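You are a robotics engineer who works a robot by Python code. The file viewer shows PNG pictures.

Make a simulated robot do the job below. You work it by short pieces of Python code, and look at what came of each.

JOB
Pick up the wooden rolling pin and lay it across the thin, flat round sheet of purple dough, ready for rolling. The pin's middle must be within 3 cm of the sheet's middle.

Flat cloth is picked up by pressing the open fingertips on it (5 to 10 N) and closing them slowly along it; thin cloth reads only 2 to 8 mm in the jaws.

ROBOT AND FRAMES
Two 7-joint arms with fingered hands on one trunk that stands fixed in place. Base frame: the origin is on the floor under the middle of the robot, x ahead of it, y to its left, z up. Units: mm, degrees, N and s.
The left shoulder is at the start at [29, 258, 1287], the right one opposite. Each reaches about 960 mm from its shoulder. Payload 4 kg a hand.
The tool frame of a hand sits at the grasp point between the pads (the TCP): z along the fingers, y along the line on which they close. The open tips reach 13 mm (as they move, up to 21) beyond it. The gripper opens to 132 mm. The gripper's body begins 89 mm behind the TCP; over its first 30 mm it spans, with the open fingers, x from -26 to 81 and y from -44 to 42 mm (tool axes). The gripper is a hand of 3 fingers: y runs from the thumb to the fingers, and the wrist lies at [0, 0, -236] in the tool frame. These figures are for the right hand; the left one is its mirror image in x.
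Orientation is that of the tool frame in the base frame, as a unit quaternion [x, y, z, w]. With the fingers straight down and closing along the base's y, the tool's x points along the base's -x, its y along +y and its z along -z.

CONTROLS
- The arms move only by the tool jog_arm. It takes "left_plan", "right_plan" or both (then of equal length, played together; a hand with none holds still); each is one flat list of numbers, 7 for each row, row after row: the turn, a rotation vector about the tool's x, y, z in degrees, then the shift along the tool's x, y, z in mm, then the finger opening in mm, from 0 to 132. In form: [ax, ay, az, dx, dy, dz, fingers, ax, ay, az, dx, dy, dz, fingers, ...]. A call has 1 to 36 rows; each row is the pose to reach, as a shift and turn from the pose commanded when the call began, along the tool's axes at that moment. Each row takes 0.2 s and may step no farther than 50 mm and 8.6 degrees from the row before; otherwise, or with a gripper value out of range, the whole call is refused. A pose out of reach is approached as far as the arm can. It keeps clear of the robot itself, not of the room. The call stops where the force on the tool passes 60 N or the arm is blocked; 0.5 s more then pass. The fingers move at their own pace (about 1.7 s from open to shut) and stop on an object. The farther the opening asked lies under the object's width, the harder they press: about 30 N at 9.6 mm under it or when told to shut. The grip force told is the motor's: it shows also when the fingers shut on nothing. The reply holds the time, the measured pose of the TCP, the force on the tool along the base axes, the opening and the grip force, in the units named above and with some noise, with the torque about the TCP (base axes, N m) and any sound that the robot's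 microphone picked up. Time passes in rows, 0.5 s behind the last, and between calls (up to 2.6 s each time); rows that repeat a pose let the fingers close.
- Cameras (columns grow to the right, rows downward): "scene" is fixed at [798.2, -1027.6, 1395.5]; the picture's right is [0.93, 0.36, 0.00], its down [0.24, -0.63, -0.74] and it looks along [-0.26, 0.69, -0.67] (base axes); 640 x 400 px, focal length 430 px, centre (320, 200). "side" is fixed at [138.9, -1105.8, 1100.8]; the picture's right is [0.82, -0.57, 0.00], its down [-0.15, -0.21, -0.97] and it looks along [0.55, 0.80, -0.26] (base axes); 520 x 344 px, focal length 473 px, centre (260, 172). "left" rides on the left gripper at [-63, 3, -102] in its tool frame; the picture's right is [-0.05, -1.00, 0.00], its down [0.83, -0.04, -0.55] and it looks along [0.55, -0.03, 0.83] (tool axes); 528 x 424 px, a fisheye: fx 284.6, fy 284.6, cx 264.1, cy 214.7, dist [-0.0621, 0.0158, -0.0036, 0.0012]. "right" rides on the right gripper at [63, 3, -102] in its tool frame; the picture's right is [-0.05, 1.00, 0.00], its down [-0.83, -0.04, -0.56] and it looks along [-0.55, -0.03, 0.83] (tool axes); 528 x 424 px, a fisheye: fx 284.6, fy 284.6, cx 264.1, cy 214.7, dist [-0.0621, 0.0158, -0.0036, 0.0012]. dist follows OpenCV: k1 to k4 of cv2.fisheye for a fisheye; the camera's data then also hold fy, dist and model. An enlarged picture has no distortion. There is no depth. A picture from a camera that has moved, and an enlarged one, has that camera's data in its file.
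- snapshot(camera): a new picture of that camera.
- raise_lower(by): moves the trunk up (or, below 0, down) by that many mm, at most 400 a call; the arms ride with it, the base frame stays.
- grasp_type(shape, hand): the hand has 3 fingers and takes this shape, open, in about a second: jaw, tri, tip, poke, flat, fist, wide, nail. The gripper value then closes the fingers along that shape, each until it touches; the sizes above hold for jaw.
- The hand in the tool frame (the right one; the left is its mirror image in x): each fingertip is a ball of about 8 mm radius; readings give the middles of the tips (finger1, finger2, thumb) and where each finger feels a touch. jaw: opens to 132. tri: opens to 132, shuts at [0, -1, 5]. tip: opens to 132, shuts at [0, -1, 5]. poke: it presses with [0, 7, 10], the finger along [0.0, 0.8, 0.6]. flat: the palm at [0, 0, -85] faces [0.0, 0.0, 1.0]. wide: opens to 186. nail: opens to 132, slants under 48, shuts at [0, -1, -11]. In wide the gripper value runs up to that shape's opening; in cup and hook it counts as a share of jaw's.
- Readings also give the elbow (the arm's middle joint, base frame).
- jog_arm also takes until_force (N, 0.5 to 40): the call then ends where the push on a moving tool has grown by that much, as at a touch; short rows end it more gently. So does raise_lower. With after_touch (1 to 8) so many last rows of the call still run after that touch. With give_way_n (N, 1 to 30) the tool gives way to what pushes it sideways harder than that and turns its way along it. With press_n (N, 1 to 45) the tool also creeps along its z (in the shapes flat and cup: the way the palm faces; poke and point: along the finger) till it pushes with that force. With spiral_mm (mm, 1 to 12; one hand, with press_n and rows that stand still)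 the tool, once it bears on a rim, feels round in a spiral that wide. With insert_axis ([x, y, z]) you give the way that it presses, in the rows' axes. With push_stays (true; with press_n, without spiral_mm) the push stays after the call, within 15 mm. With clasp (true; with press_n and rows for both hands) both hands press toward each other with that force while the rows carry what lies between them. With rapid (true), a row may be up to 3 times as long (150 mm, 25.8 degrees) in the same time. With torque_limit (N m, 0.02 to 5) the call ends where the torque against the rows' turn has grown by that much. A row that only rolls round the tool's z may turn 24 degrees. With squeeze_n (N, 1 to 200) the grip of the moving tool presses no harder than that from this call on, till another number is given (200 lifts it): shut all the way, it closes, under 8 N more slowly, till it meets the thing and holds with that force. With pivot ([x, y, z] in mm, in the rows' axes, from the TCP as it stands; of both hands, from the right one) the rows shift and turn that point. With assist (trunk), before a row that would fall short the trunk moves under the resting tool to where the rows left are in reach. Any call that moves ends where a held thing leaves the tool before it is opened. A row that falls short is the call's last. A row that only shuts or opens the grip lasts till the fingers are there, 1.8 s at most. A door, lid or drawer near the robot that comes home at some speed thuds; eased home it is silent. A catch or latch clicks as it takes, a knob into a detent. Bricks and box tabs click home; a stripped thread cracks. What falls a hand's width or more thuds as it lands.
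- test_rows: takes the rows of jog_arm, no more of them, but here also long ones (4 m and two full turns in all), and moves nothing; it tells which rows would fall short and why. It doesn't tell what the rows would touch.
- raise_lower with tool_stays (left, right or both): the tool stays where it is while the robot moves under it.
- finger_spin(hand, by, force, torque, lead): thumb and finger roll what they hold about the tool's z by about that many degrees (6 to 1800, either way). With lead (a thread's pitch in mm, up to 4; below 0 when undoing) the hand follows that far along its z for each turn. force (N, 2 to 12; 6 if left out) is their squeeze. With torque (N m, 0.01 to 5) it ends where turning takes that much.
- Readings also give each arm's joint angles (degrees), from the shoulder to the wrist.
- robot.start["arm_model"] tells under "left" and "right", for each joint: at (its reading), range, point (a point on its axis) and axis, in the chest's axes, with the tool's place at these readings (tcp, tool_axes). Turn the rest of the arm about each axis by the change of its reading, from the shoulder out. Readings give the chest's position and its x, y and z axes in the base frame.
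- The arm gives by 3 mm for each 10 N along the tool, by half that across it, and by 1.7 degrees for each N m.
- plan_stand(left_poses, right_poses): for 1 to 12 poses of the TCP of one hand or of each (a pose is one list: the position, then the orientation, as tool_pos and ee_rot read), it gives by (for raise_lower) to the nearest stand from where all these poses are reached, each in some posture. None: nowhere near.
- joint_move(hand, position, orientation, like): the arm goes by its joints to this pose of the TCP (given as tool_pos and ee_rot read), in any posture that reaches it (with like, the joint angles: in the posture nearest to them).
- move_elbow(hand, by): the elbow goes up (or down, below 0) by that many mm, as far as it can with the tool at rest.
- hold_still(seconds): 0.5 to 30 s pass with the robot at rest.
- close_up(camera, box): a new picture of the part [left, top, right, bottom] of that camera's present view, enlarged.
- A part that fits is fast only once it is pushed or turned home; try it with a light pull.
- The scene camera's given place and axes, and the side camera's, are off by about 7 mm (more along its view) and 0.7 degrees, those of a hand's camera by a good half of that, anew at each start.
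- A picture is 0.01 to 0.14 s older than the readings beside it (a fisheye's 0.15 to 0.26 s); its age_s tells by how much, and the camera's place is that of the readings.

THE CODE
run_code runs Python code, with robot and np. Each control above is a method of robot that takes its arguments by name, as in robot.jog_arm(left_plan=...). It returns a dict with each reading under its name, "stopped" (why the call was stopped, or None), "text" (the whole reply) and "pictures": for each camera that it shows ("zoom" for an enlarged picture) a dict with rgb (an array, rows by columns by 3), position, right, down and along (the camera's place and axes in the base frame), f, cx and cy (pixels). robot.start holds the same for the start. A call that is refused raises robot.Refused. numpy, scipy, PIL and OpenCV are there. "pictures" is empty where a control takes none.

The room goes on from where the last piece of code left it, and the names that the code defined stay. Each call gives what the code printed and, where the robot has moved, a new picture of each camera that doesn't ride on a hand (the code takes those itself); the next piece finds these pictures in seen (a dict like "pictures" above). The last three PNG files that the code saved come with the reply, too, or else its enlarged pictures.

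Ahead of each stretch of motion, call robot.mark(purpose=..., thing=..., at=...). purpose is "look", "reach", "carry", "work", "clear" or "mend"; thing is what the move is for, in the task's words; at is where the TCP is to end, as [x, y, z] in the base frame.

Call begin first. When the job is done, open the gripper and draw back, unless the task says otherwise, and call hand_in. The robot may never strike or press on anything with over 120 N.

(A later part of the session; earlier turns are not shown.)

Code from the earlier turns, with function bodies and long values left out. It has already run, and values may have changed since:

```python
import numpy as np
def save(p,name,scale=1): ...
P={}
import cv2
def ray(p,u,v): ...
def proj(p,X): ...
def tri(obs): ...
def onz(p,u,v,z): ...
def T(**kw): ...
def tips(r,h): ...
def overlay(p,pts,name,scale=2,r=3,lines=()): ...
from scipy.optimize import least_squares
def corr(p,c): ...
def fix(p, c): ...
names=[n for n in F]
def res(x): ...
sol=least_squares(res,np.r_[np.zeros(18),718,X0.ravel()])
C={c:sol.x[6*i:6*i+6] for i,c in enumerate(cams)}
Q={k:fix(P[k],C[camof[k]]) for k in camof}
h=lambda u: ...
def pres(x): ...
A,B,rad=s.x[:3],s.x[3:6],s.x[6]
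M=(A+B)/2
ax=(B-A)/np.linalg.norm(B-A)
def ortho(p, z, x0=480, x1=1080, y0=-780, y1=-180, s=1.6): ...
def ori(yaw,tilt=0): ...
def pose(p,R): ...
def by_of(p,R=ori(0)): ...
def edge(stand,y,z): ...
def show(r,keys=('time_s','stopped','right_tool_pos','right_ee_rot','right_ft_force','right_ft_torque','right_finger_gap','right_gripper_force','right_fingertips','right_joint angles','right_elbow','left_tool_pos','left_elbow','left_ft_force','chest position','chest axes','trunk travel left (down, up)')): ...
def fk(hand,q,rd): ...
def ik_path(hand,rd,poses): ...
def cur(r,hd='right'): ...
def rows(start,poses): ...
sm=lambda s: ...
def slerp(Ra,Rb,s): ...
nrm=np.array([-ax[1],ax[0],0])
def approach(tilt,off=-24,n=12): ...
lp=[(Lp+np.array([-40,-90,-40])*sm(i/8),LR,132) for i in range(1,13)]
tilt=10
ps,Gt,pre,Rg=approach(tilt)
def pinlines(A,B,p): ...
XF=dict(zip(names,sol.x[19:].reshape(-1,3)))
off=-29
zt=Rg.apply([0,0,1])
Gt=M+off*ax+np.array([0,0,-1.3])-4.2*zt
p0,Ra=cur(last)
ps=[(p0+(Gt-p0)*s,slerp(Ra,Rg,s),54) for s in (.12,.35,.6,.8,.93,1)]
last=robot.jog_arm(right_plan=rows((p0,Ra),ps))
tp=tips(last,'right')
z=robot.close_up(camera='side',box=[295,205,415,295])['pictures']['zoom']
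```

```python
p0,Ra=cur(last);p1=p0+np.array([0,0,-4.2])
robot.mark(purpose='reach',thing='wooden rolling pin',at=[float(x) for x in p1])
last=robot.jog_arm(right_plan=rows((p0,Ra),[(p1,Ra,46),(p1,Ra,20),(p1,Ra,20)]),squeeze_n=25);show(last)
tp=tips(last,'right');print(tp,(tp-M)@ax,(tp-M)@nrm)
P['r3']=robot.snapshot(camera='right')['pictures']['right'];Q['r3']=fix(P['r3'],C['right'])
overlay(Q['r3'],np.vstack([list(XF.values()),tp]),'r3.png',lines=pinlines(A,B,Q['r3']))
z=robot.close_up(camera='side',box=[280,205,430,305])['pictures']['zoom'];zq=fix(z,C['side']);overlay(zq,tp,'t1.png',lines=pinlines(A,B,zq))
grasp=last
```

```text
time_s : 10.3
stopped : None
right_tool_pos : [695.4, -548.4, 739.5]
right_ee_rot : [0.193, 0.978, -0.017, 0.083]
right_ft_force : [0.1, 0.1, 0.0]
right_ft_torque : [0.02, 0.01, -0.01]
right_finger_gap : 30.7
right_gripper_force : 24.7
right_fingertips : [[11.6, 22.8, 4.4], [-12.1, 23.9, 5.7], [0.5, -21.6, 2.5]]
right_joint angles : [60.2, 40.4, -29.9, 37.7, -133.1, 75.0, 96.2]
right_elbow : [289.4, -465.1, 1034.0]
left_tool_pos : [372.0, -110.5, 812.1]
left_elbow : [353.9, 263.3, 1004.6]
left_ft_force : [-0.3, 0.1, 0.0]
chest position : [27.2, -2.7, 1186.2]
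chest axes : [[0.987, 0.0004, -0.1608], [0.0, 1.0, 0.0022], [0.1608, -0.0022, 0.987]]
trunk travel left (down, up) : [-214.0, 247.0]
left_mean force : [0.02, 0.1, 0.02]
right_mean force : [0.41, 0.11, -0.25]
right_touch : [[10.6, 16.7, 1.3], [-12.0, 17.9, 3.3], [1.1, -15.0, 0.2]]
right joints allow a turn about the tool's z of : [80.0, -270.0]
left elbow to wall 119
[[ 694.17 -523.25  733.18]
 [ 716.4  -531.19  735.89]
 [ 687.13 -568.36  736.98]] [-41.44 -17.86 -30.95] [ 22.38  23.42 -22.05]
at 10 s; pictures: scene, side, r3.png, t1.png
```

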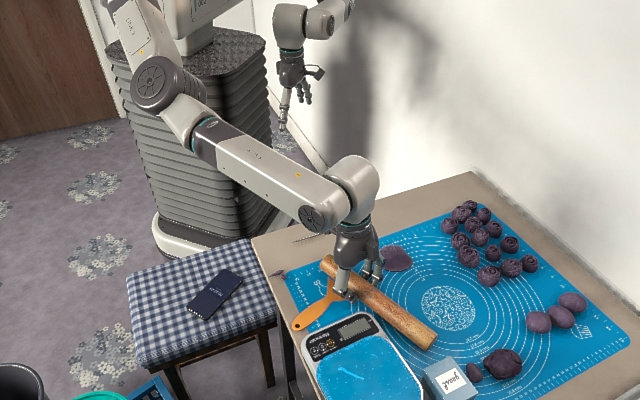

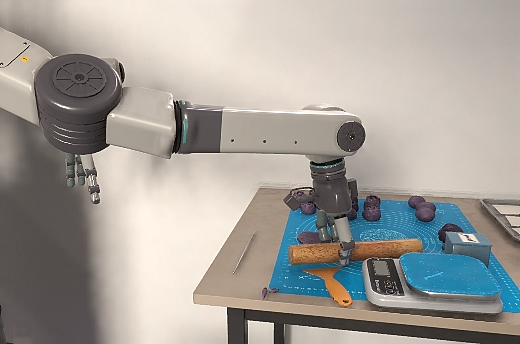

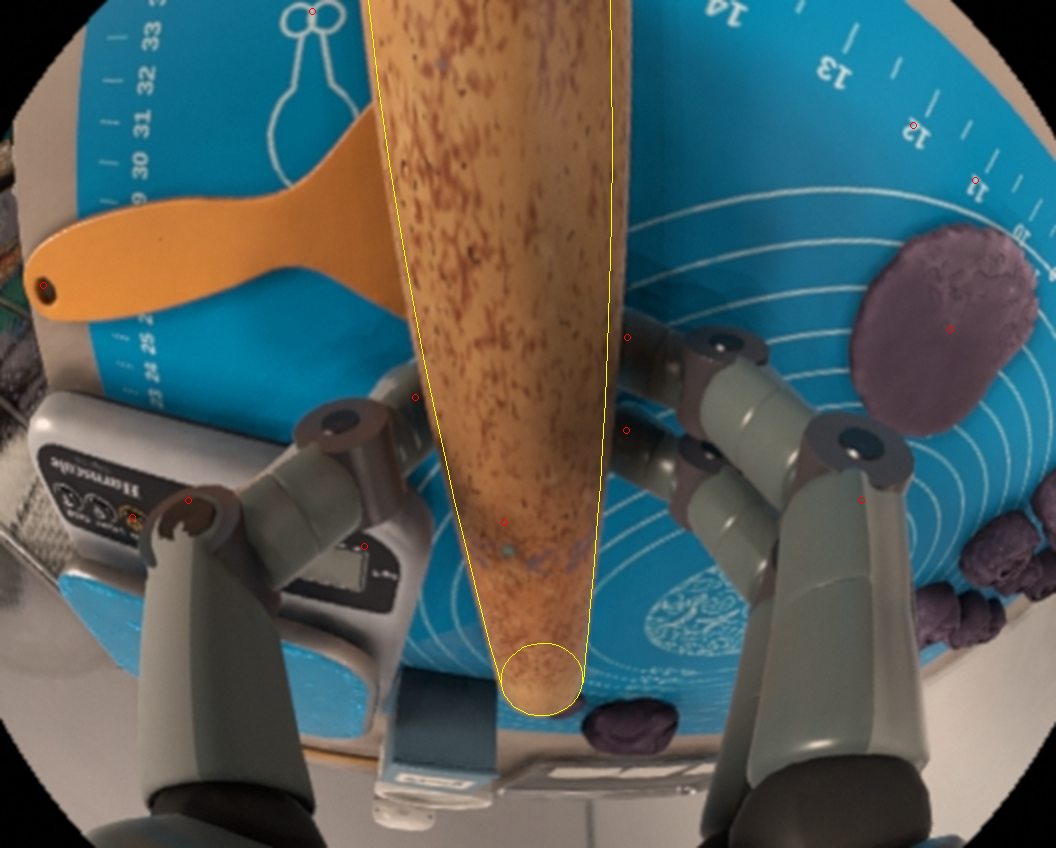

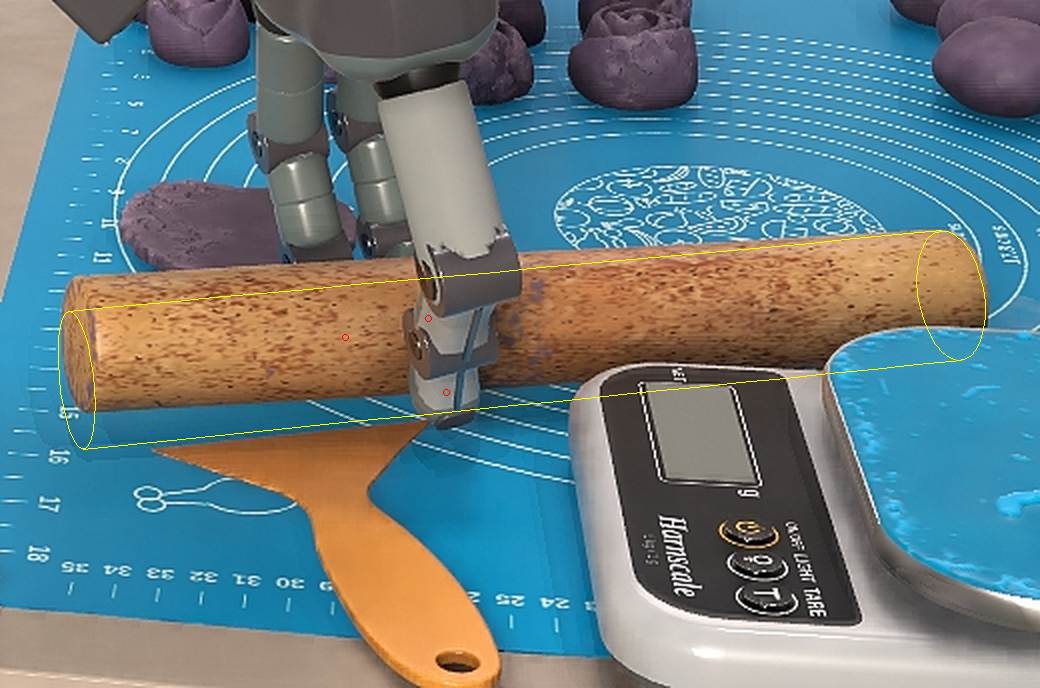

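```python
Q['zs']=fix(P['zs'],C['scene'])
def centroid(p,z):
    xs=np.arange(685,785,.5);ys=np.arange(-480,-385,.5);X,Y=np.meshgrid(xs,ys)
    uv=proj(p,np.stack([X.ravel(),Y.ravel(),np.full(X.size,z)],1)).astype(np.float32).reshape(*X.shape,2)
    im=cv2.remap(p['rgb'],uv[...,0],uv[...,1],cv2.INTER_LINEAR).astype(int)
    m=((im[...,0]>im[...,1]+4)&(im[...,2]>im[...,1]-2)).astype(np.uint8)
    n,l,st,c=cv2.connectedComponentsWithStats(m);i=1+np.argmax(st[1:,4]);mm=l==i
    return X[mm].mean(),Y[mm].mean(),2*np.sqrt(mm.sum()*.25/np.pi),X[mm].min(),X[mm].max(),Y[mm].min(),Y[mm].max()
for k in ('zs','zr','r1','r2'): print(k,np.array(centroid(Q[k],725)))
sk=[tri([(Q['scene'],h(a),h(b)),(Q['side'],h(c),h(d)),(Q['r0'],h(e),h(f))]) for a,b,c,d,e,f in ((586,485,467,547,583,351),(740,436,509,463,745,497))]
print(sk)
s0,s1=sk[0][0][:2],sk[1][0][:2];sd_=(s1-s0)/np.linalg.norm(s1-s0);sn_=np.array([sd_[1],-sd_[0]])
cs=np.array([732.5,-434.5])
for yp in (-22,-15,-12,-10,-8,-5,0):
    a=np.array([np.cos(np.radians(yp)),np.sin(np.radians(yp))]);n=np.array([-a[1],a[0]])
    print(yp,'skewer',round((cs-122.6*a+rad*n-s0)@sn_,1),'rose',round(np.linalg.norm(cs+122.6*a+rad*n-[875,-383])-22,1))
```

```text
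zs [ 732.32 -436.58   71.19  697.5   771.   -471.5  -398.  ]
zr [ 731.33 -436.41   69.71  696.    769.5  -470.   -400.  ]
r1 [ 733.96 -435.17   70.47  699.    772.5  -469.5  -398.  ]
r2 [ 734.37 -434.05   72.23  698.5   773.5  -469.   -394.5 ]
[(array([ 520.46, -469.15,  723.  ]), [1.3, 0.8, 1.0]), (array([ 653.03, -335.76,  724.26]), [1.1, 0.5, 0.6])]
-22 skewer 6.2 rose 62.4
-15 skewer 11.0 rose 47.3
-12 skewer 13.5 rose 41.0
-10 skewer 15.4 rose 36.8
-8 skewer 17.4 rose 32.7
-5 skewer 20.7 rose 26.7
0 skewer 26.8 rose 17.5
at 10 s; pictures: none, as the robot has not moved
```

```python
yp=-8;ap=np.array([np.cos(np.radians(yp)),np.sin(np.radians(yp)),0]);np_=np.array([-ap[1],ap[0],0])
cs=np.array([733,-435.5,725.5])
p0,Ra=cur(last);Rp=ori(yp,12.2)
Pl=cs-30.8*ap-0.8*np_+np.array([0,0,12.5])
hov=Pl+np.array([0,0,20])
c1=p0+np.array([0,0,65]);c2=hov+np.array([0,0,45])
ps=[];n=12
for i in range(1,n+1):
    s=sm(i/n);ps.append(((1-s)**3*p0+3*s*(1-s)**2*c1+3*s*s*(1-s)*c2+s**3*hov,slerp(Ra,Rp,sm((s-.12)/.85)),20))
print(np.array([p for p,_,_ in ps]))
robot.mark(purpose='carry',thing='wooden rolling pin',at=[float(x) for x in Pl])
last=robot.jog_arm(right_plan=rows((p0,Ra),ps));show(last)
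print('wanted',hov,np.degrees((cur(last)[1]*Rp.inv()).as_rotvec()))
P['r4']=robot.snapshot(camera='right')['pictures']['right'];Q['r4']=fix(P['r4'],C['right'])
P['a4']=robot.close_up(camera='scene',box=[325,195,485,295])['pictures']['zoom'];Q['a4']=fix(P['a4'],C['scene'])
P['b4']=robot.close_up(camera='side',box=[240,180,390,280])['pictures']['zoom'];Q['b4']=fix(P['b4'],C['side'])
pc,Rc=cur(last);Mh=pc+30.8*ap+0.8*np_+[0,0,5.3];Ah,Bh=Mh-122.6*ap,Mh+122.6*ap
for k in ('r4','a4','b4'): overlay(Q[k],np.vstack([[cs],tips(last,'right')]),k+'.png',lines=pinlines(Ah,Bh,Q[k]))
```

```text
[[ 695.41 -548.3   742.76]
 [ 695.49 -546.9   751.67]
 [ 695.81 -541.64  763.85]
 [ 696.49 -530.21  776.14]
 [ 697.57 -512.29  785.54]
 [ 698.89 -490.2   790.  ]
 [ 700.22 -468.11  788.94]
 [ 701.3  -450.19  783.23]
 [ 701.98 -438.76  774.9 ]
 [ 702.3  -433.5   766.45]
 [ 702.38 -432.11  760.26]
 [ 702.39 -432.01  758.  ]]
time_s : 13.2
stopped : None
right_tool_pos : [701.0, -431.6, 759.5]
right_ee_rot : [0.073, 0.992, -0.005, 0.107]
right_ft_force : [0.0, -0.5, -2.0]
right_ft_torque : [-0.04, -0.02, -0.03]
right_finger_gap : 8.0
right_gripper_force : 0.5
right_fingertips : [[12.4, 13.0, 5.0], [-12.5, 11.7, 5.0], [0.3, -12.7, 4.5]]
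right_joint angles : [54.7, 40.1, -32.2, 57.6, -131.9, 78.8, 98.4]
right_elbow : [274.5, -463.1, 1010.9]
left_tool_pos : [372.0, -110.5, 812.0]
left_elbow : [354.8, 260.7, 1005.9]
left_ft_force : [-0.3, 0.2, 1.0]
chest position : [28.8, -3.1, 1184.9]
chest axes : [[0.9868, 0.0003, -0.1619], [0.0, 1.0, 0.0019], [0.1619, -0.0019, 0.9868]]
trunk travel left (down, up) : [-214.0, 247.0]
right_touch : [[12.5, 28.9, -28.9], None, [-4.9, -14.9, -16.4]]
right joints allow a turn about the tool's z of : [80.0, -270.0]
left elbow to wall 120
wanted [ 702.39 -432.01  758.  ] [ 0.31 -0.13 -0.38]
at 13 s; pictures: scene, side, r4.png, a4.png, b4.png
```

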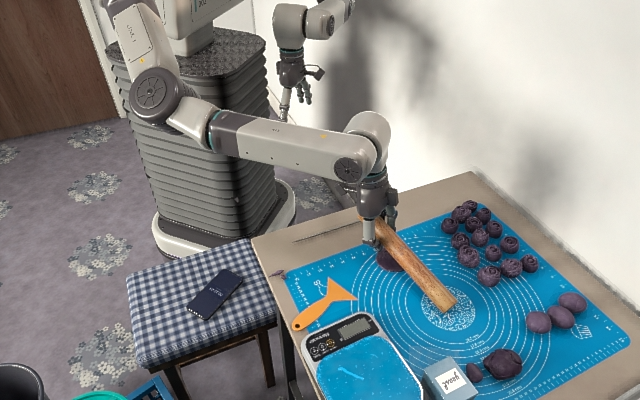

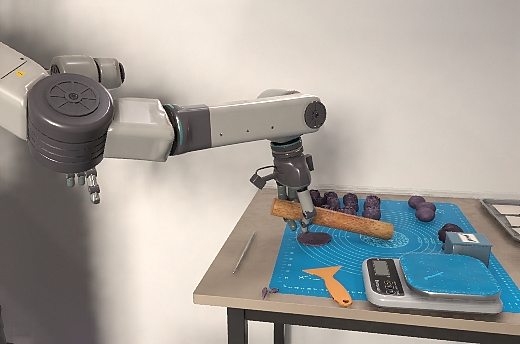

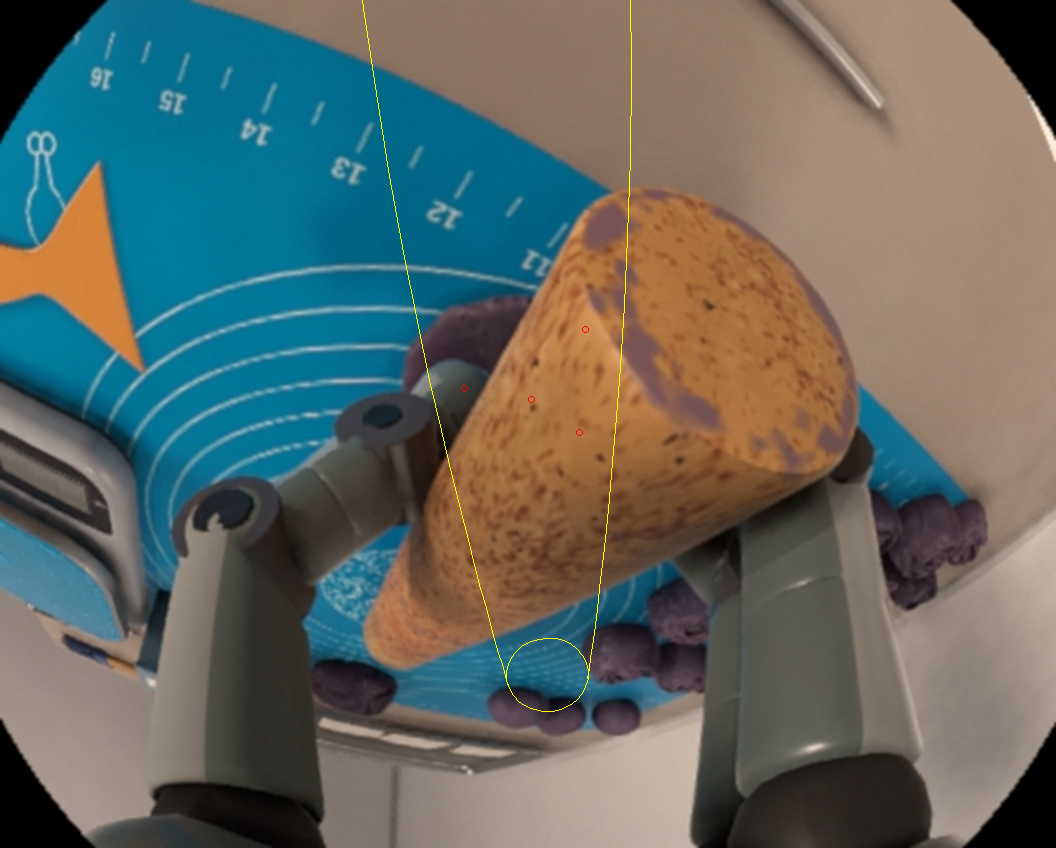

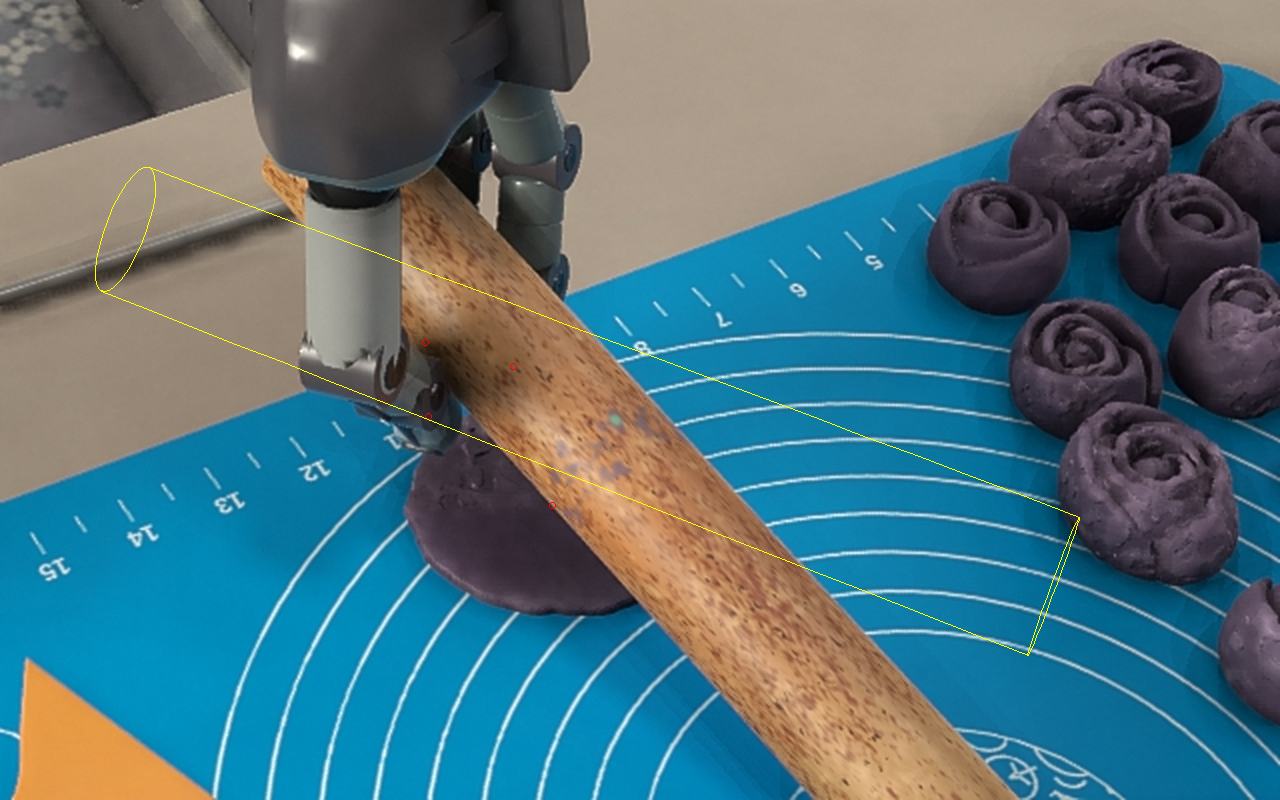

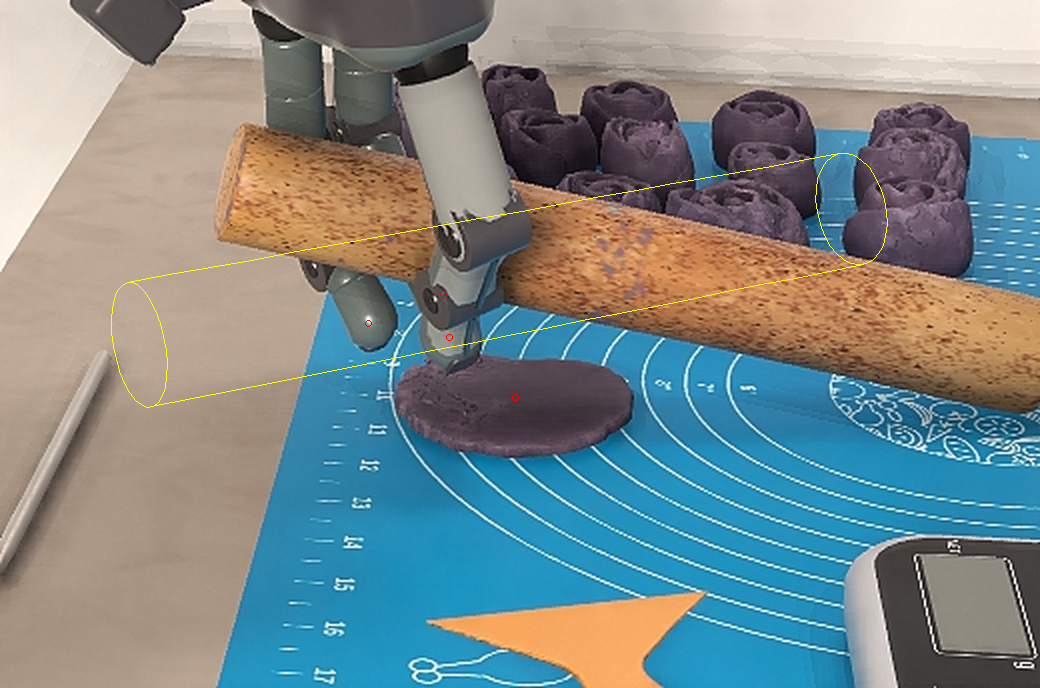

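```python
print(last['text'])
P['a5']=robot.close_up(camera='scene',box=[310,200,502,320])['pictures']['zoom'];Q['a5']=fix(P['a5'],C['scene'])
P['b5']=robot.close_up(camera='side',box=[255,175,410,278])['pictures']['zoom'];Q['b5']=fix(P['b5'],C['side'])
P['r5']=robot.snapshot(camera='right')['pictures']['right'];Q['r5']=fix(P['r5'],C['right'])
for k in ('a5','b5','r5'): save(P[k],k+'.png',2)
```

```text
time_s: 13.2
left_tool_pos: [372.0, -110.5, 812.0]
left_ee_rot: [0.002, 1.0, 0.001, 0.0]
left_ft_force: [-0.3, 0.2, 1.0]
left_ft_torque: [0.0, 0.01, -0.01]
left_finger_gap: 131.8
left_gripper_force: 0.1
left_shape: jaw
left_fingertips: [[-12.3, 74.1, 4.5], [12.5, 74.1, 5.2], [-0.3, -75.4, 4.4]]
left_joint angles: [66.9, 5.9, -77.5, 94.4, -121.9, 99.8, -8.0]
left_elbow: [354.8, 260.7, 1005.9]
right_tool_pos: [701.0, -431.6, 759.5]
right_ee_rot: [0.073, 0.992, -0.005, 0.107]
right_ft_force: [0.0, -0.5, -2.0]
right_ft_torque: [-0.04, -0.02, -0.03]
right_finger_gap: 8.0
right_gripper_force: 0.5
right_shape: jaw
right_fingertips: [[12.4, 13.0, 5.0], [-12.5, 11.7, 5.0], [0.3, -12.7, 4.5]]
right_touch: [[12.5, 28.9, -28.9], -, [-4.9, -14.9, -16.4]]
right_joint angles: [54.7, 40.1, -32.2, 57.6, -131.9, 78.8, 98.4]
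right_elbow: [274.5, -463.1, 1010.9]
right joints allow a turn about the tool's z of: [80.0, -270.0]
trunk travel left (down, up): [-214.0, 247.0]
chest position: [28.8, -3.1, 1184.9]
chest axes: [[0.9868, 0.0003, -0.1619], [0.0, 1.0, 0.0019], [0.1619, -0.0019, 0.9868]]
at 13 s; pictures: a5.png, b5.png, r5.png
```

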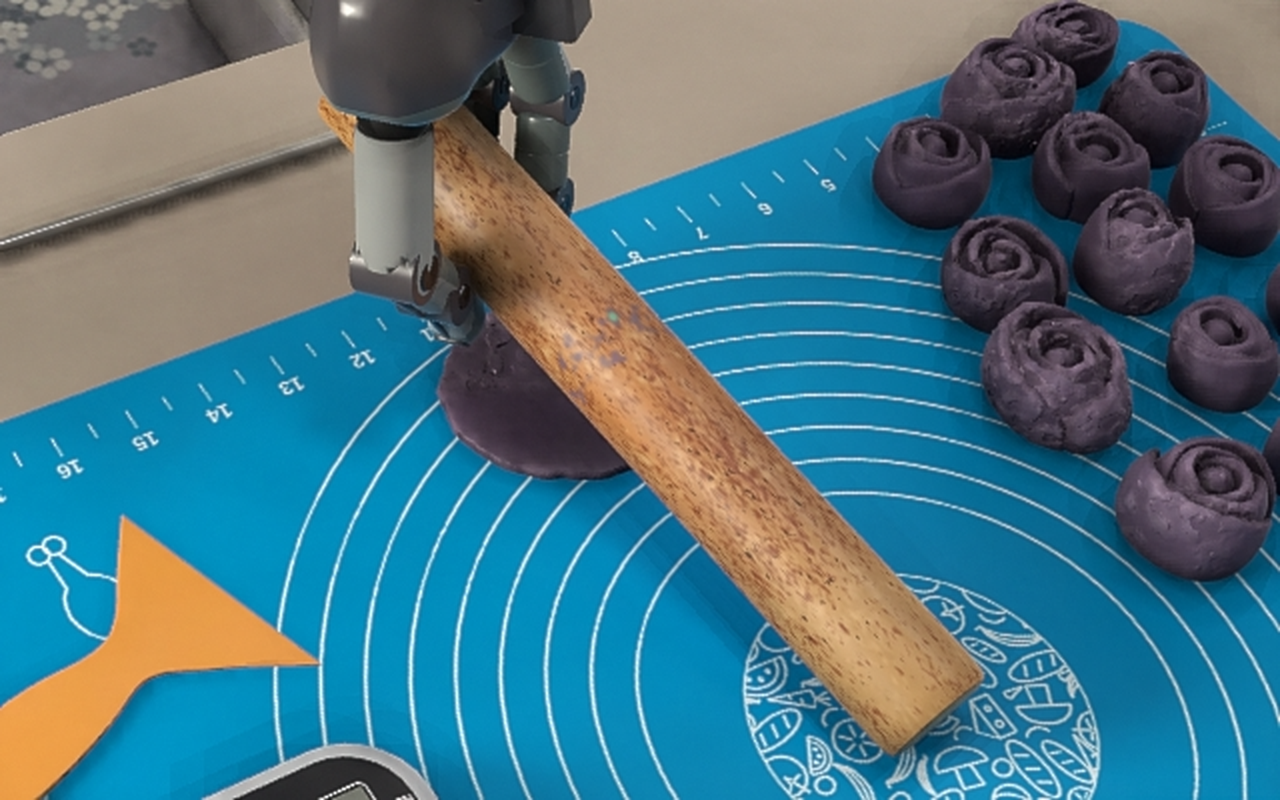

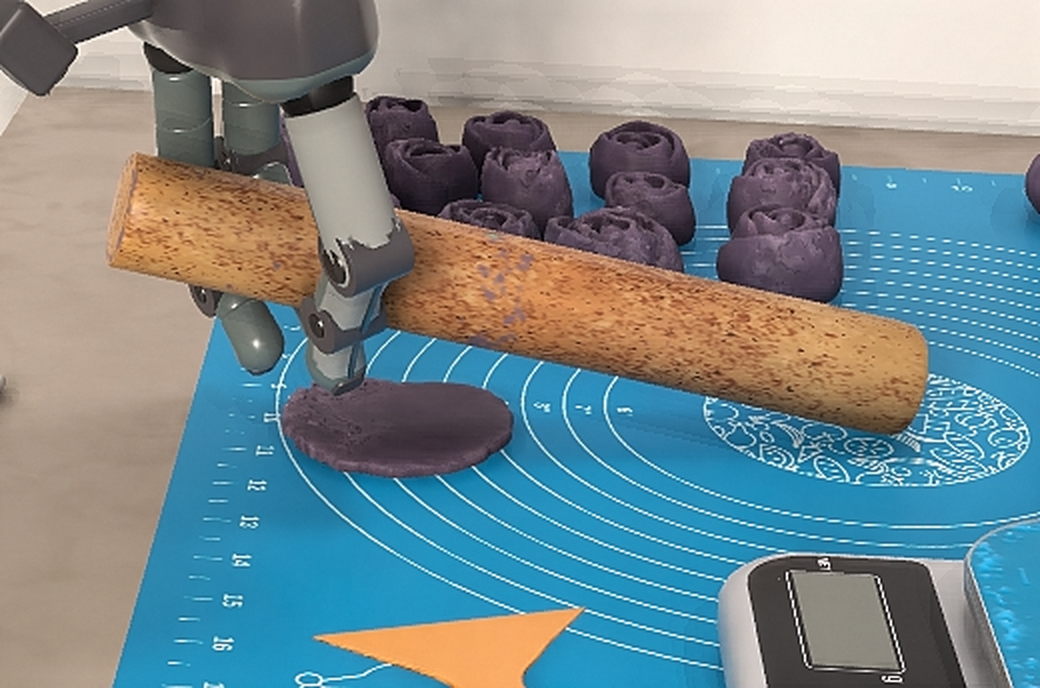

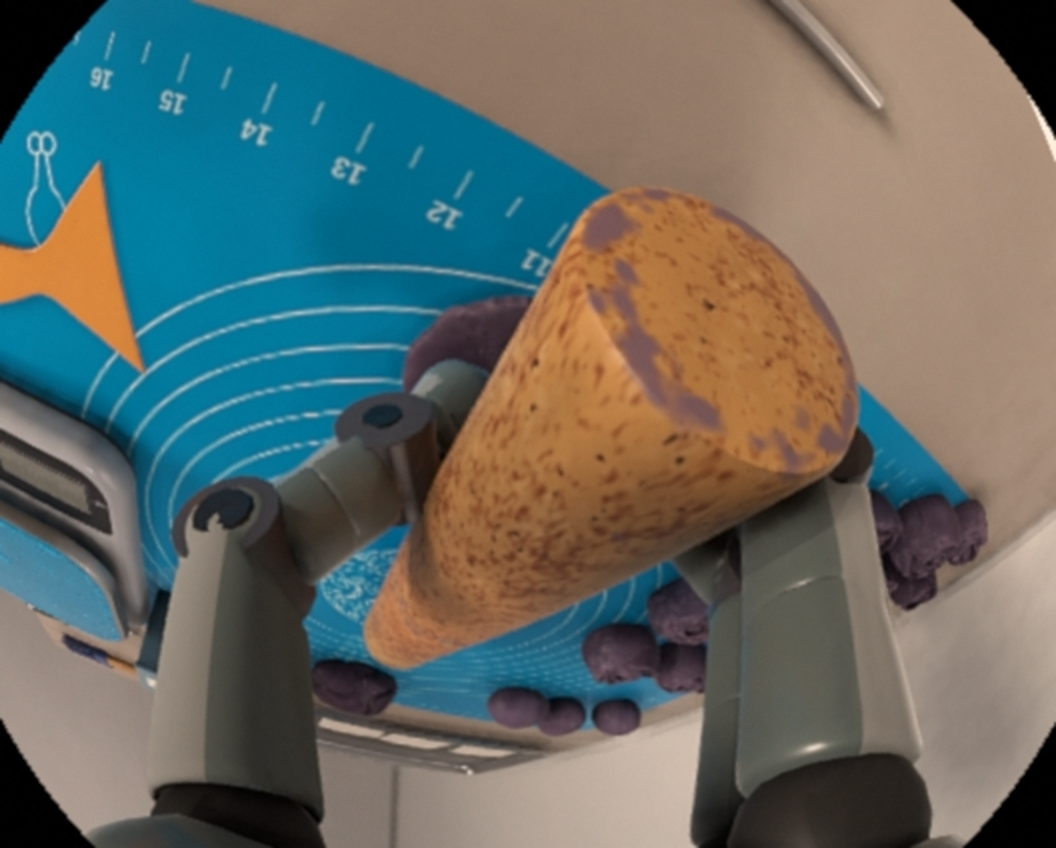

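```python
def fitpin(edges,ends,x0,L=245.2):
    def f(x):
        A_,B_=x[:3],x[3:6];a=(B_-A_)/np.linalg.norm(B_-A_);o_=[]
        for k,Ls in edges.items():
            for u,v in Ls:
                o,d=ray(Q[k],h(u),h(v));n=np.cross(d,a);n/=np.linalg.norm(n);o_.append(abs((A_-o)@n)-rad)
        for k,(u,v),w in ends:
            o,d=ray(Q[k],h(u),h(v));o_+=list(np.cross((A_ if w==0 else B_)-o,d))
        o_.append(3*(np.linalg.norm(B_-A_)-L))
        return np.array(o_)
    s=least_squares(f,x0);A_,B_=s.x[:3],s.x[3:];a=(B_-A_)/np.linalg.norm(B_-A_)
    print('A',A_,'B',B_,'mid',(A_+B_)/2,'yaw',round(np.degrees(np.arctan2(a[1],a[0])),1),'pitch',round(np.degrees(np.arcsin(a[2])),1),'res',s.fun)
    return A_,B_
A1,B1=fitpin({'a5':[(470,112),(700,362),(978,668),(490,312),(632,470),(884,752)],'b5':[(140,153),(560,245),(910,322),(118,266),(500,357),(880,433)],'r5':[(560,250),(450,450),(370,610),(760,515),(600,594),(420,665)]},
 [('b5',(122,210),0),('r5',(722,332),0),('a5',(938,716),1)],[640,-410,795,860,-510,740])
pc,Rc=cur(last)
print('in tool',Rc.inv().apply(A1-pc),Rc.inv().apply(B1-pc))
a1=(B1-A1)/np.linalg.norm(B1-A1)
for t in ([12.5,28.9,-28.9],[-4.9,-14.9,-16.4]):
    X=pc+Rc.apply(t);s_=(X-A1)@a1;print(X,s_,X-A1-s_*a1)
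print(tips(last,'right'))
for k in ('a5','b5','r5'): overlay(Q[k],[cs],k+'.png',lines=pinlines(A1,B1,Q[k]))
```

```text
A [ 655.12 -402.06  800.07] B [ 858.05 -525.01  738.65] mid [ 756.59 -463.53  769.36] yaw -31.2 pitch -14.5 res [-0.52 -0.13 -0.41  1.06  0.48 -0.18 -1.47 -0.47  0.29  0.47  2.18 -0.33
 -0.48 -0.28 -0.3   1.99  1.8   0.71 -0.62  1.21  1.76 -0.75 -2.96 -1.51
  0.72  0.5   0.45 -0.32]
in tool [ 39.95  22.77 -50.09] [-160.76  -69.64   55.95]
[ 687.02 -400.48  785.24] 29.337055909773643 [ 7.61 16.3  -7.47]
[ 700.1  -446.63  776.48] 65.50901115362107 [ -9.26 -11.71  -7.17]
[[ 691.97 -417.09  752.05]
 [ 715.84 -421.95  757.34]
 [ 699.81 -444.24  754.97]]
at 13 s; pictures: a5.png, b5.png, r5.png
```

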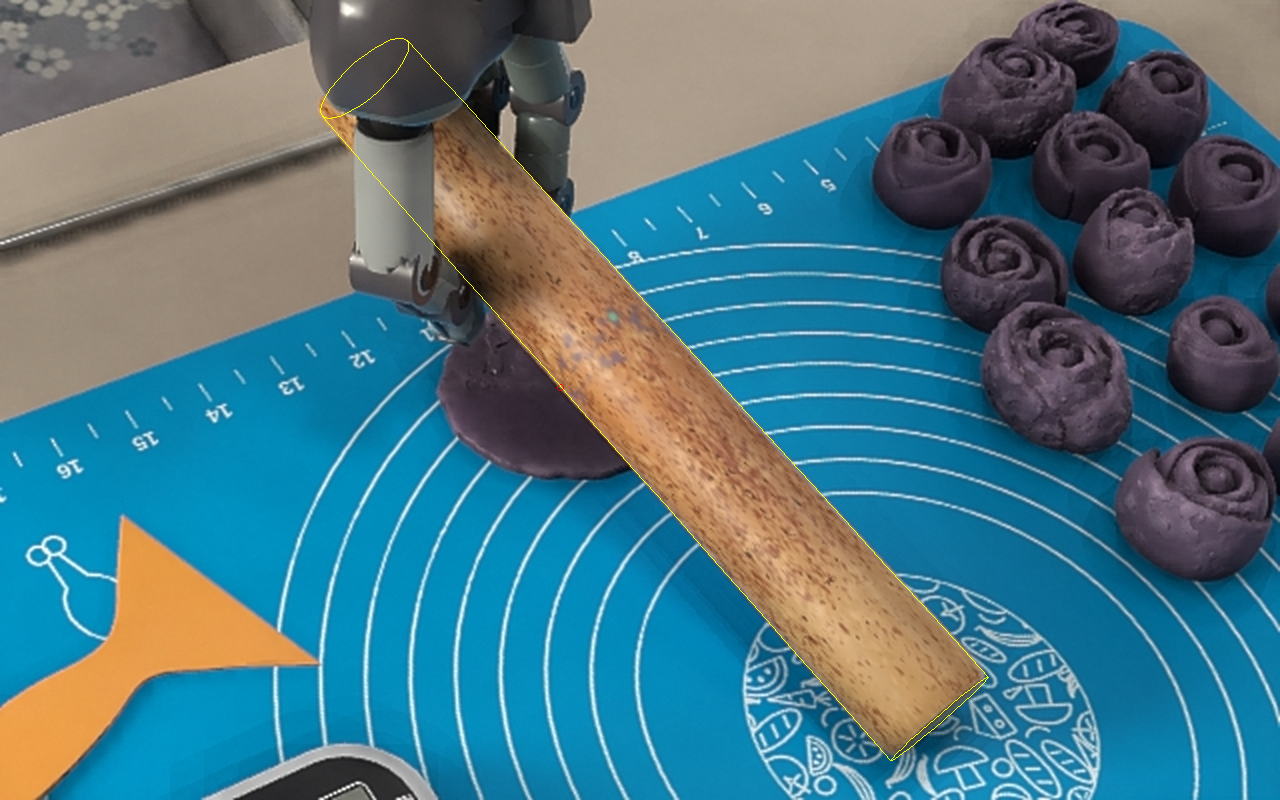

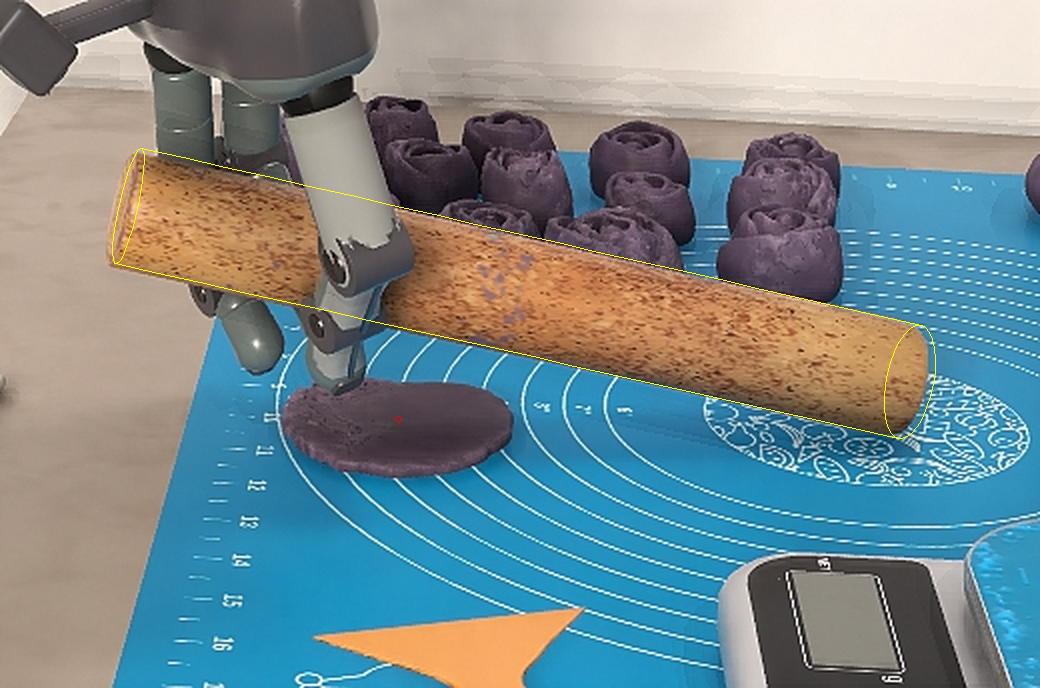

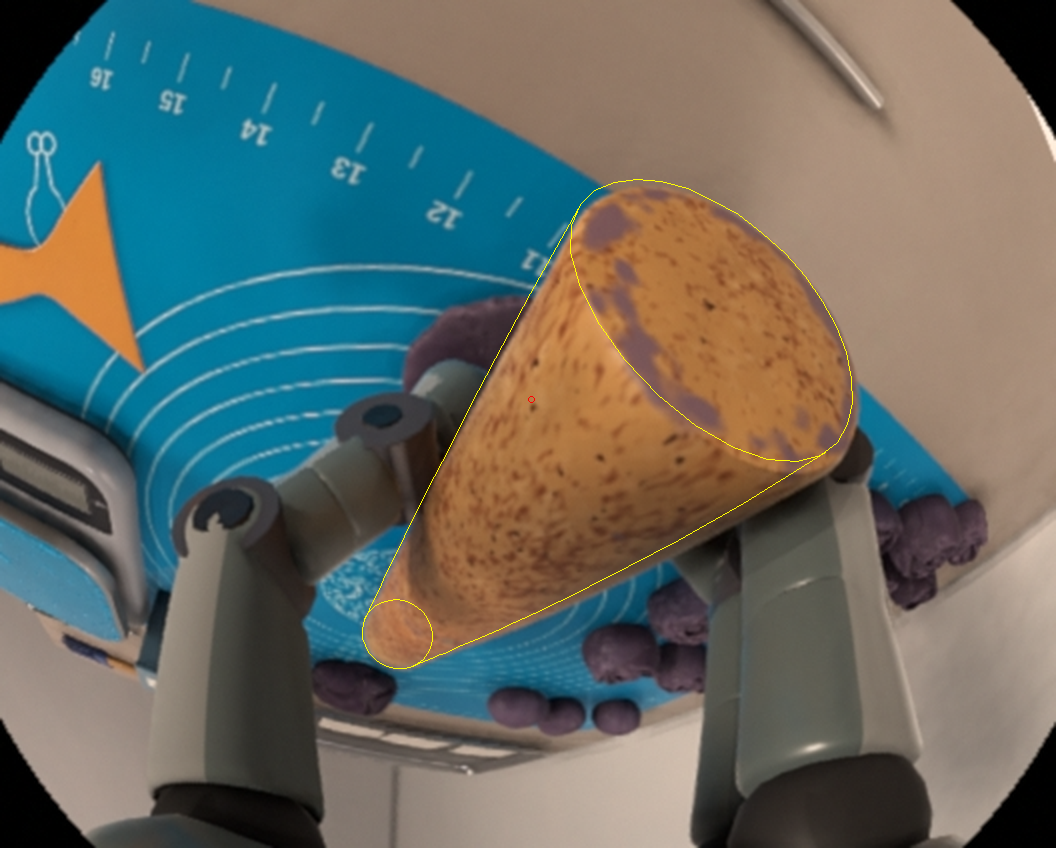

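```python
robot.mark(purpose='mend',thing='wooden rolling pin',at=[float(x) for x in cur(last)[0]])
last=robot.raise_lower(by=-90,tool_stays='right');show(last)
P['r6']=robot.snapshot(camera='right')['pictures']['right'];Q['r6']=fix(P['r6'],C['right'])
P['a6']=robot.close_up(camera='scene',box=[310,200,502,320])['pictures']['zoom'];Q['a6']=fix(P['a6'],C['scene'])
P['b6']=robot.close_up(camera='side',box=[255,175,410,278])['pictures']['zoom'];Q['b6']=fix(P['b6'],C['side'])
for k in ('a6','b6','r6'): overlay(Q[k],[cs],k+'.png',lines=pinlines(A1,B1,Q[k]))
```

```text
time_s : 15.2
stopped : None
right_tool_pos : [701.7, -432.2, 760.6]
right_ee_rot : [0.073, 0.991, -0.005, 0.108]
right_ft_force : [1.0, 0.7, -0.6]
right_ft_torque : [0.0, -0.01, -0.04]
right_finger_gap : 9.7
right_gripper_force : 0.8
right_fingertips : [[12.4, 13.0, 5.0], [-12.5, 11.7, 5.0], [0.6, -13.6, 3.9]]
right_joint angles : [60.5, 48.9, -27.2, 76.1, -127.4, 91.9, 104.5]
right_elbow : [286.5, -503.4, 927.0]
left_tool_pos : [372.7, -110.6, 721.8]
left_elbow : [417.0, 265.3, 942.7]
left_ft_force : [-0.7, 0.0, 0.0]
chest position : [70.4, -2.0, 1084.3]
chest axes : [[0.9571, 0.0006, -0.2899], [0.0, 1.0, 0.002], [0.2899, -0.002, 0.9571]]
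trunk travel left (down, up) : [-124.0, 337.0]
right_touch : [[13.0, 26.3, -25.3], [-12.6, 10.8, -2.1], [-3.6, -12.5, -9.3]]
left elbow to wall 73
at 15 s; pictures: scene, side, a6.png, b6.png, r6.png
```

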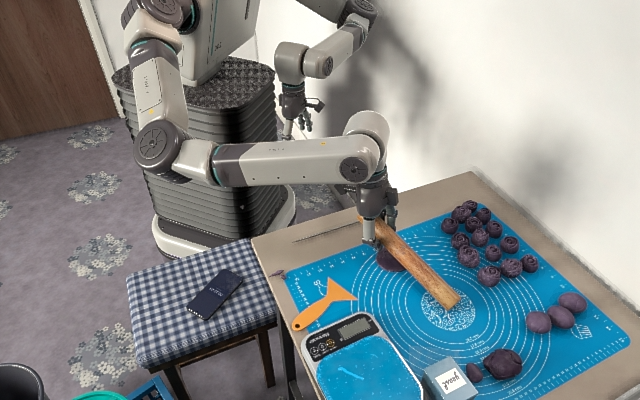

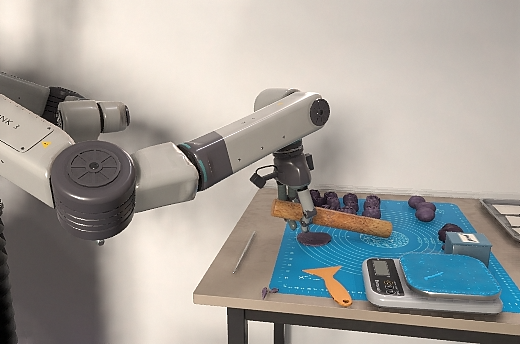

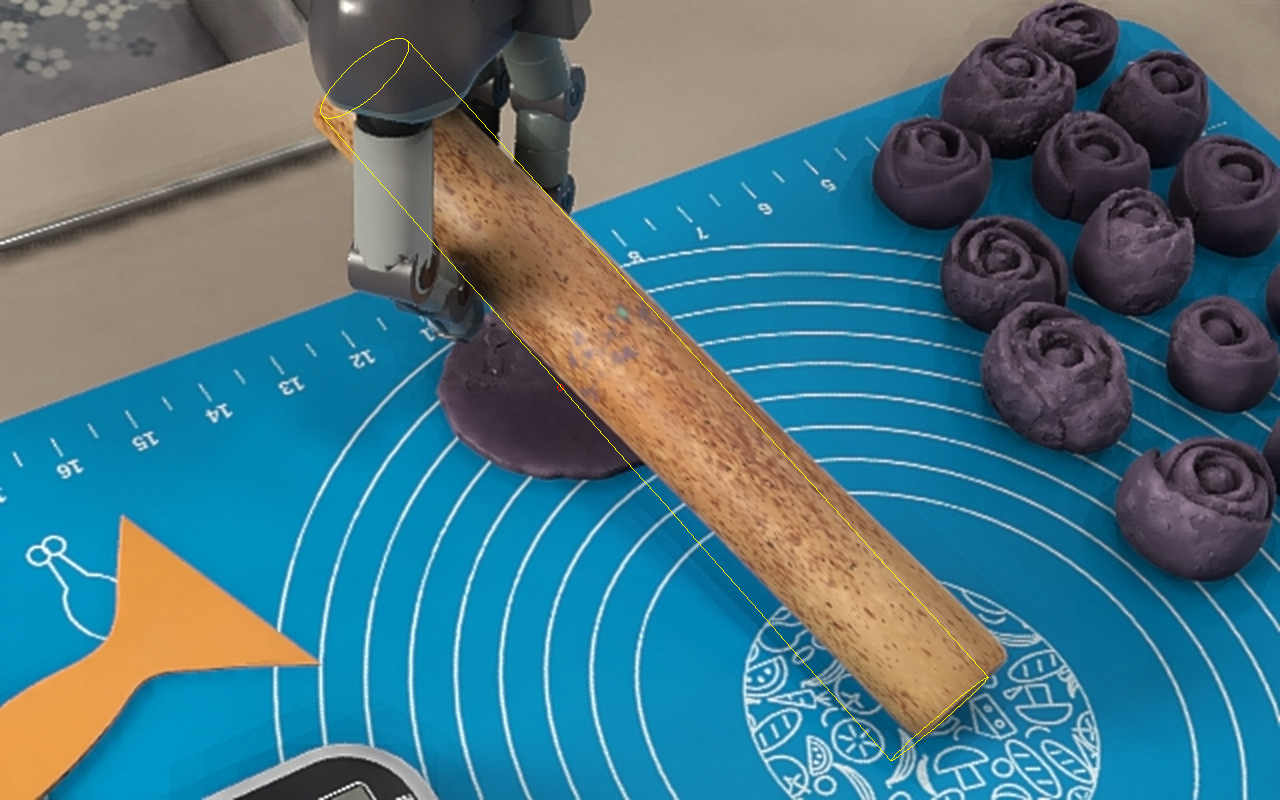

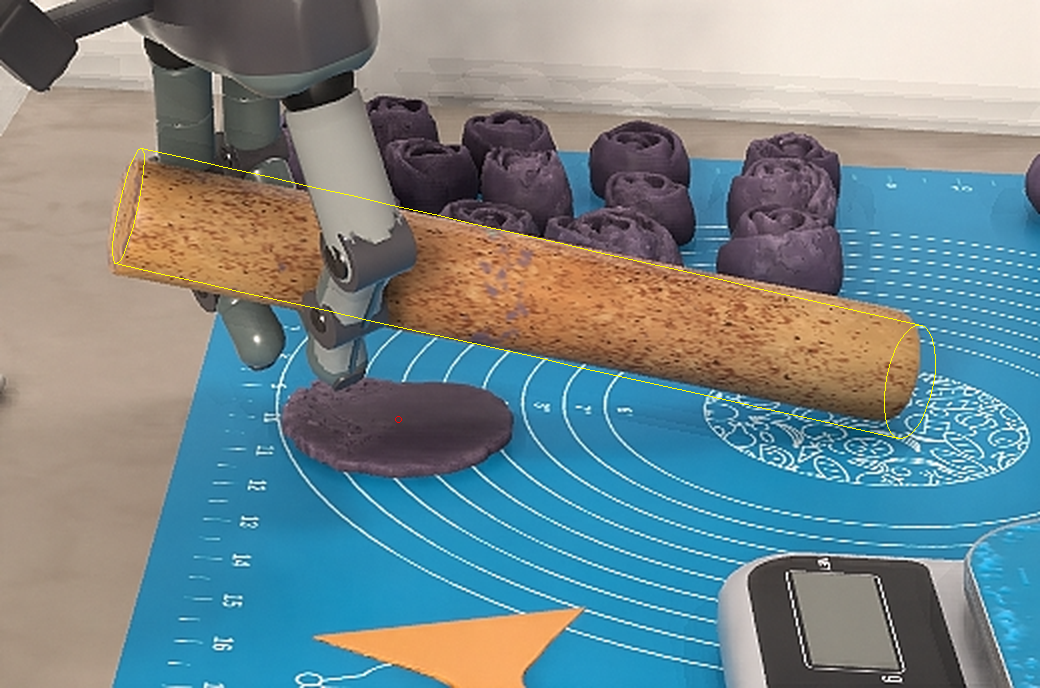

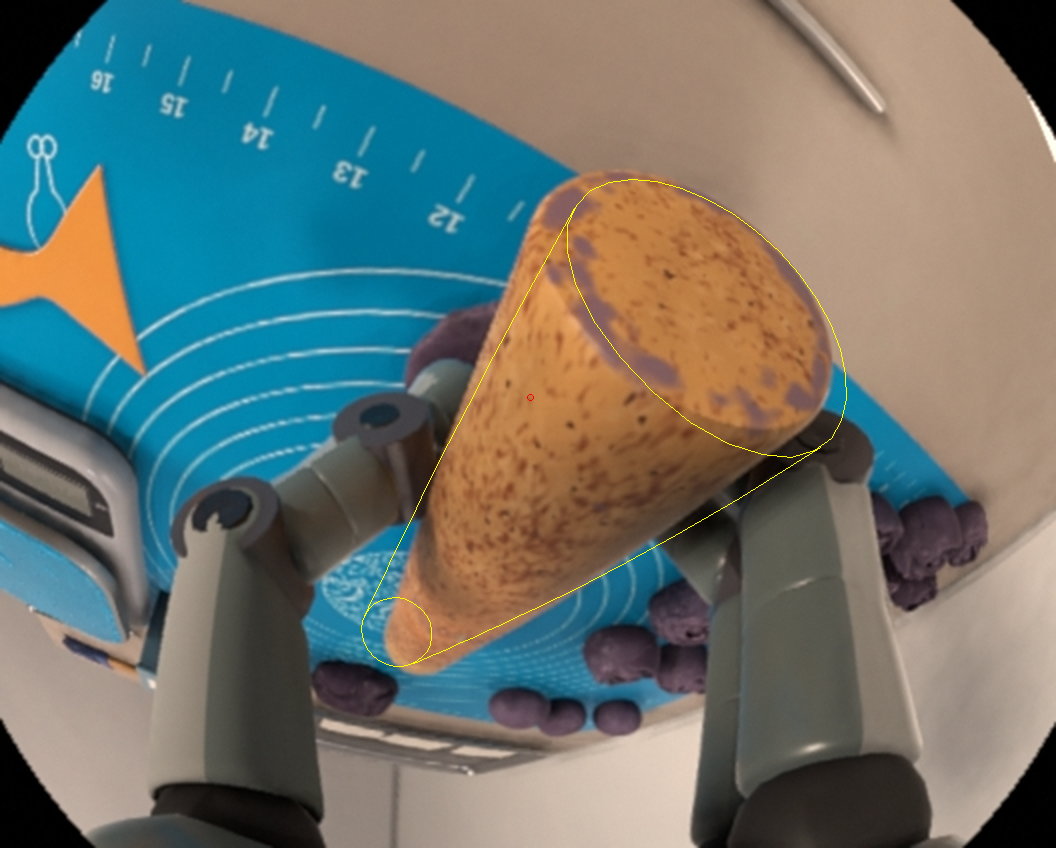

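```python
A1,B1=fitpin({'a6':[(478,118),(716,362),(1000,648),(490,308),(645,463),(910,733)],'b6':[(143,162),(560,242),(900,309),(118,274),(500,353),(872,418)],'r6':[(526,240),(460,410),(386,630),(790,435),(650,545),(440,668)]},
 [('b6',(124,219),0),('r6',(686,302),0),('a6',(962,697),1)],np.r_[A1,B1])
pc,Rc=cur(last)
print('in tool',Rc.inv().apply(A1-pc),Rc.inv().apply(B1-pc))
a1=(B1-A1)/np.linalg.norm(B1-A1)
for t in last['right_touch']:
    X=pc+Rc.apply(t);s_=(X-A1)@a1;v=X-A1-s_*a1;print(X,s_,v,np.linalg.norm(v))
print('lowest of far end',B1[2]-rad*np.sqrt(1-a1[2]**2))
print(last['text'])
```

```text
A [ 653.71 -404.34  798.03] B [ 863.86 -515.73  738.9 ] mid [ 758.79 -460.04  768.47] yaw -27.9 pitch -14.0 res [ 1.7  -0.22 -1.29  0.98  0.34  0.29 -1.21 -0.16  0.2   0.02  1.46 -0.65
 -0.04 -0.05 -1.22  0.39  1.33  1.31 -0.55  1.    1.39 -1.21 -2.23 -1.36
 -0.04  0.99  0.77 -0.36]
in tool [ 42.31  20.78 -47.52] [-163.99  -59.1    57.96]
[ 687.58 -403.66  782.67] 32.43323190327836 [ 6.05 15.42 -7.54] 18.198666652952348
[ 715.   -423.27  765.42] 69.01874307035295 [  2.1   12.44 -15.95] 20.338790763418277
[ 701.37 -444.84  770.38] 65.9384206964983 [ -8.89 -10.53 -11.74] 18.103035741552862
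lowest of far end 722.067224173179
time_s: 15.2
left_tool_pos: [372.7, -110.6, 721.8]
left_ee_rot: [0.002, 1.0, 0.002, 0.0]
left_ft_force: [-0.7, 0.0, 0.0]
left_ft_torque: [-0.01, -0.02, 0.01]
left_finger_gap: 131.8
left_gripper_force: 0.0
left_shape: jaw
left_fingertips: [[-12.3, 74.1, 4.5], [12.5, 74.1, 5.2], [-0.3, -75.4, 4.4]]
left_joint angles: [83.3, 5.7, -86.4, 99.7, -113.0, 95.0, 2.2]
left_elbow: [417.0, 265.3, 942.7]
right_tool_pos: [701.7, -432.2, 760.6]
right_ee_rot: [0.073, 0.991, -0.005, 0.108]
right_ft_force: [1.0, 0.7, -0.6]
right_ft_torque: [0.0, -0.01, -0.04]
right_finger_gap: 9.7
right_gripper_force: 0.8
right_shape: jaw
right_fingertips: [[12.4, 13.0, 5.0], [-12.5, 11.7, 5.0], [0.6, -13.6, 3.9]]
right_touch: [[13.0, 26.3, -25.3], [-12.6, 10.8, -2.1], [-3.6, -12.5, -9.3]]
right_joint angles: [60.5, 48.9, -27.2, 76.1, -127.4, 91.9, 104.5]
right_elbow: [286.5, -503.4, 927.0]
trunk travel left (down, up): [-124.0, 337.0]
chest position: [70.4, -2.0, 1084.3]
chest axes: [[0.9571, 0.0006, -0.2899], [0.0, 1.0, 0.002], [0.2899, -0.002, 0.9571]]
at 15 s; pictures: none, as the robot has not moved
```

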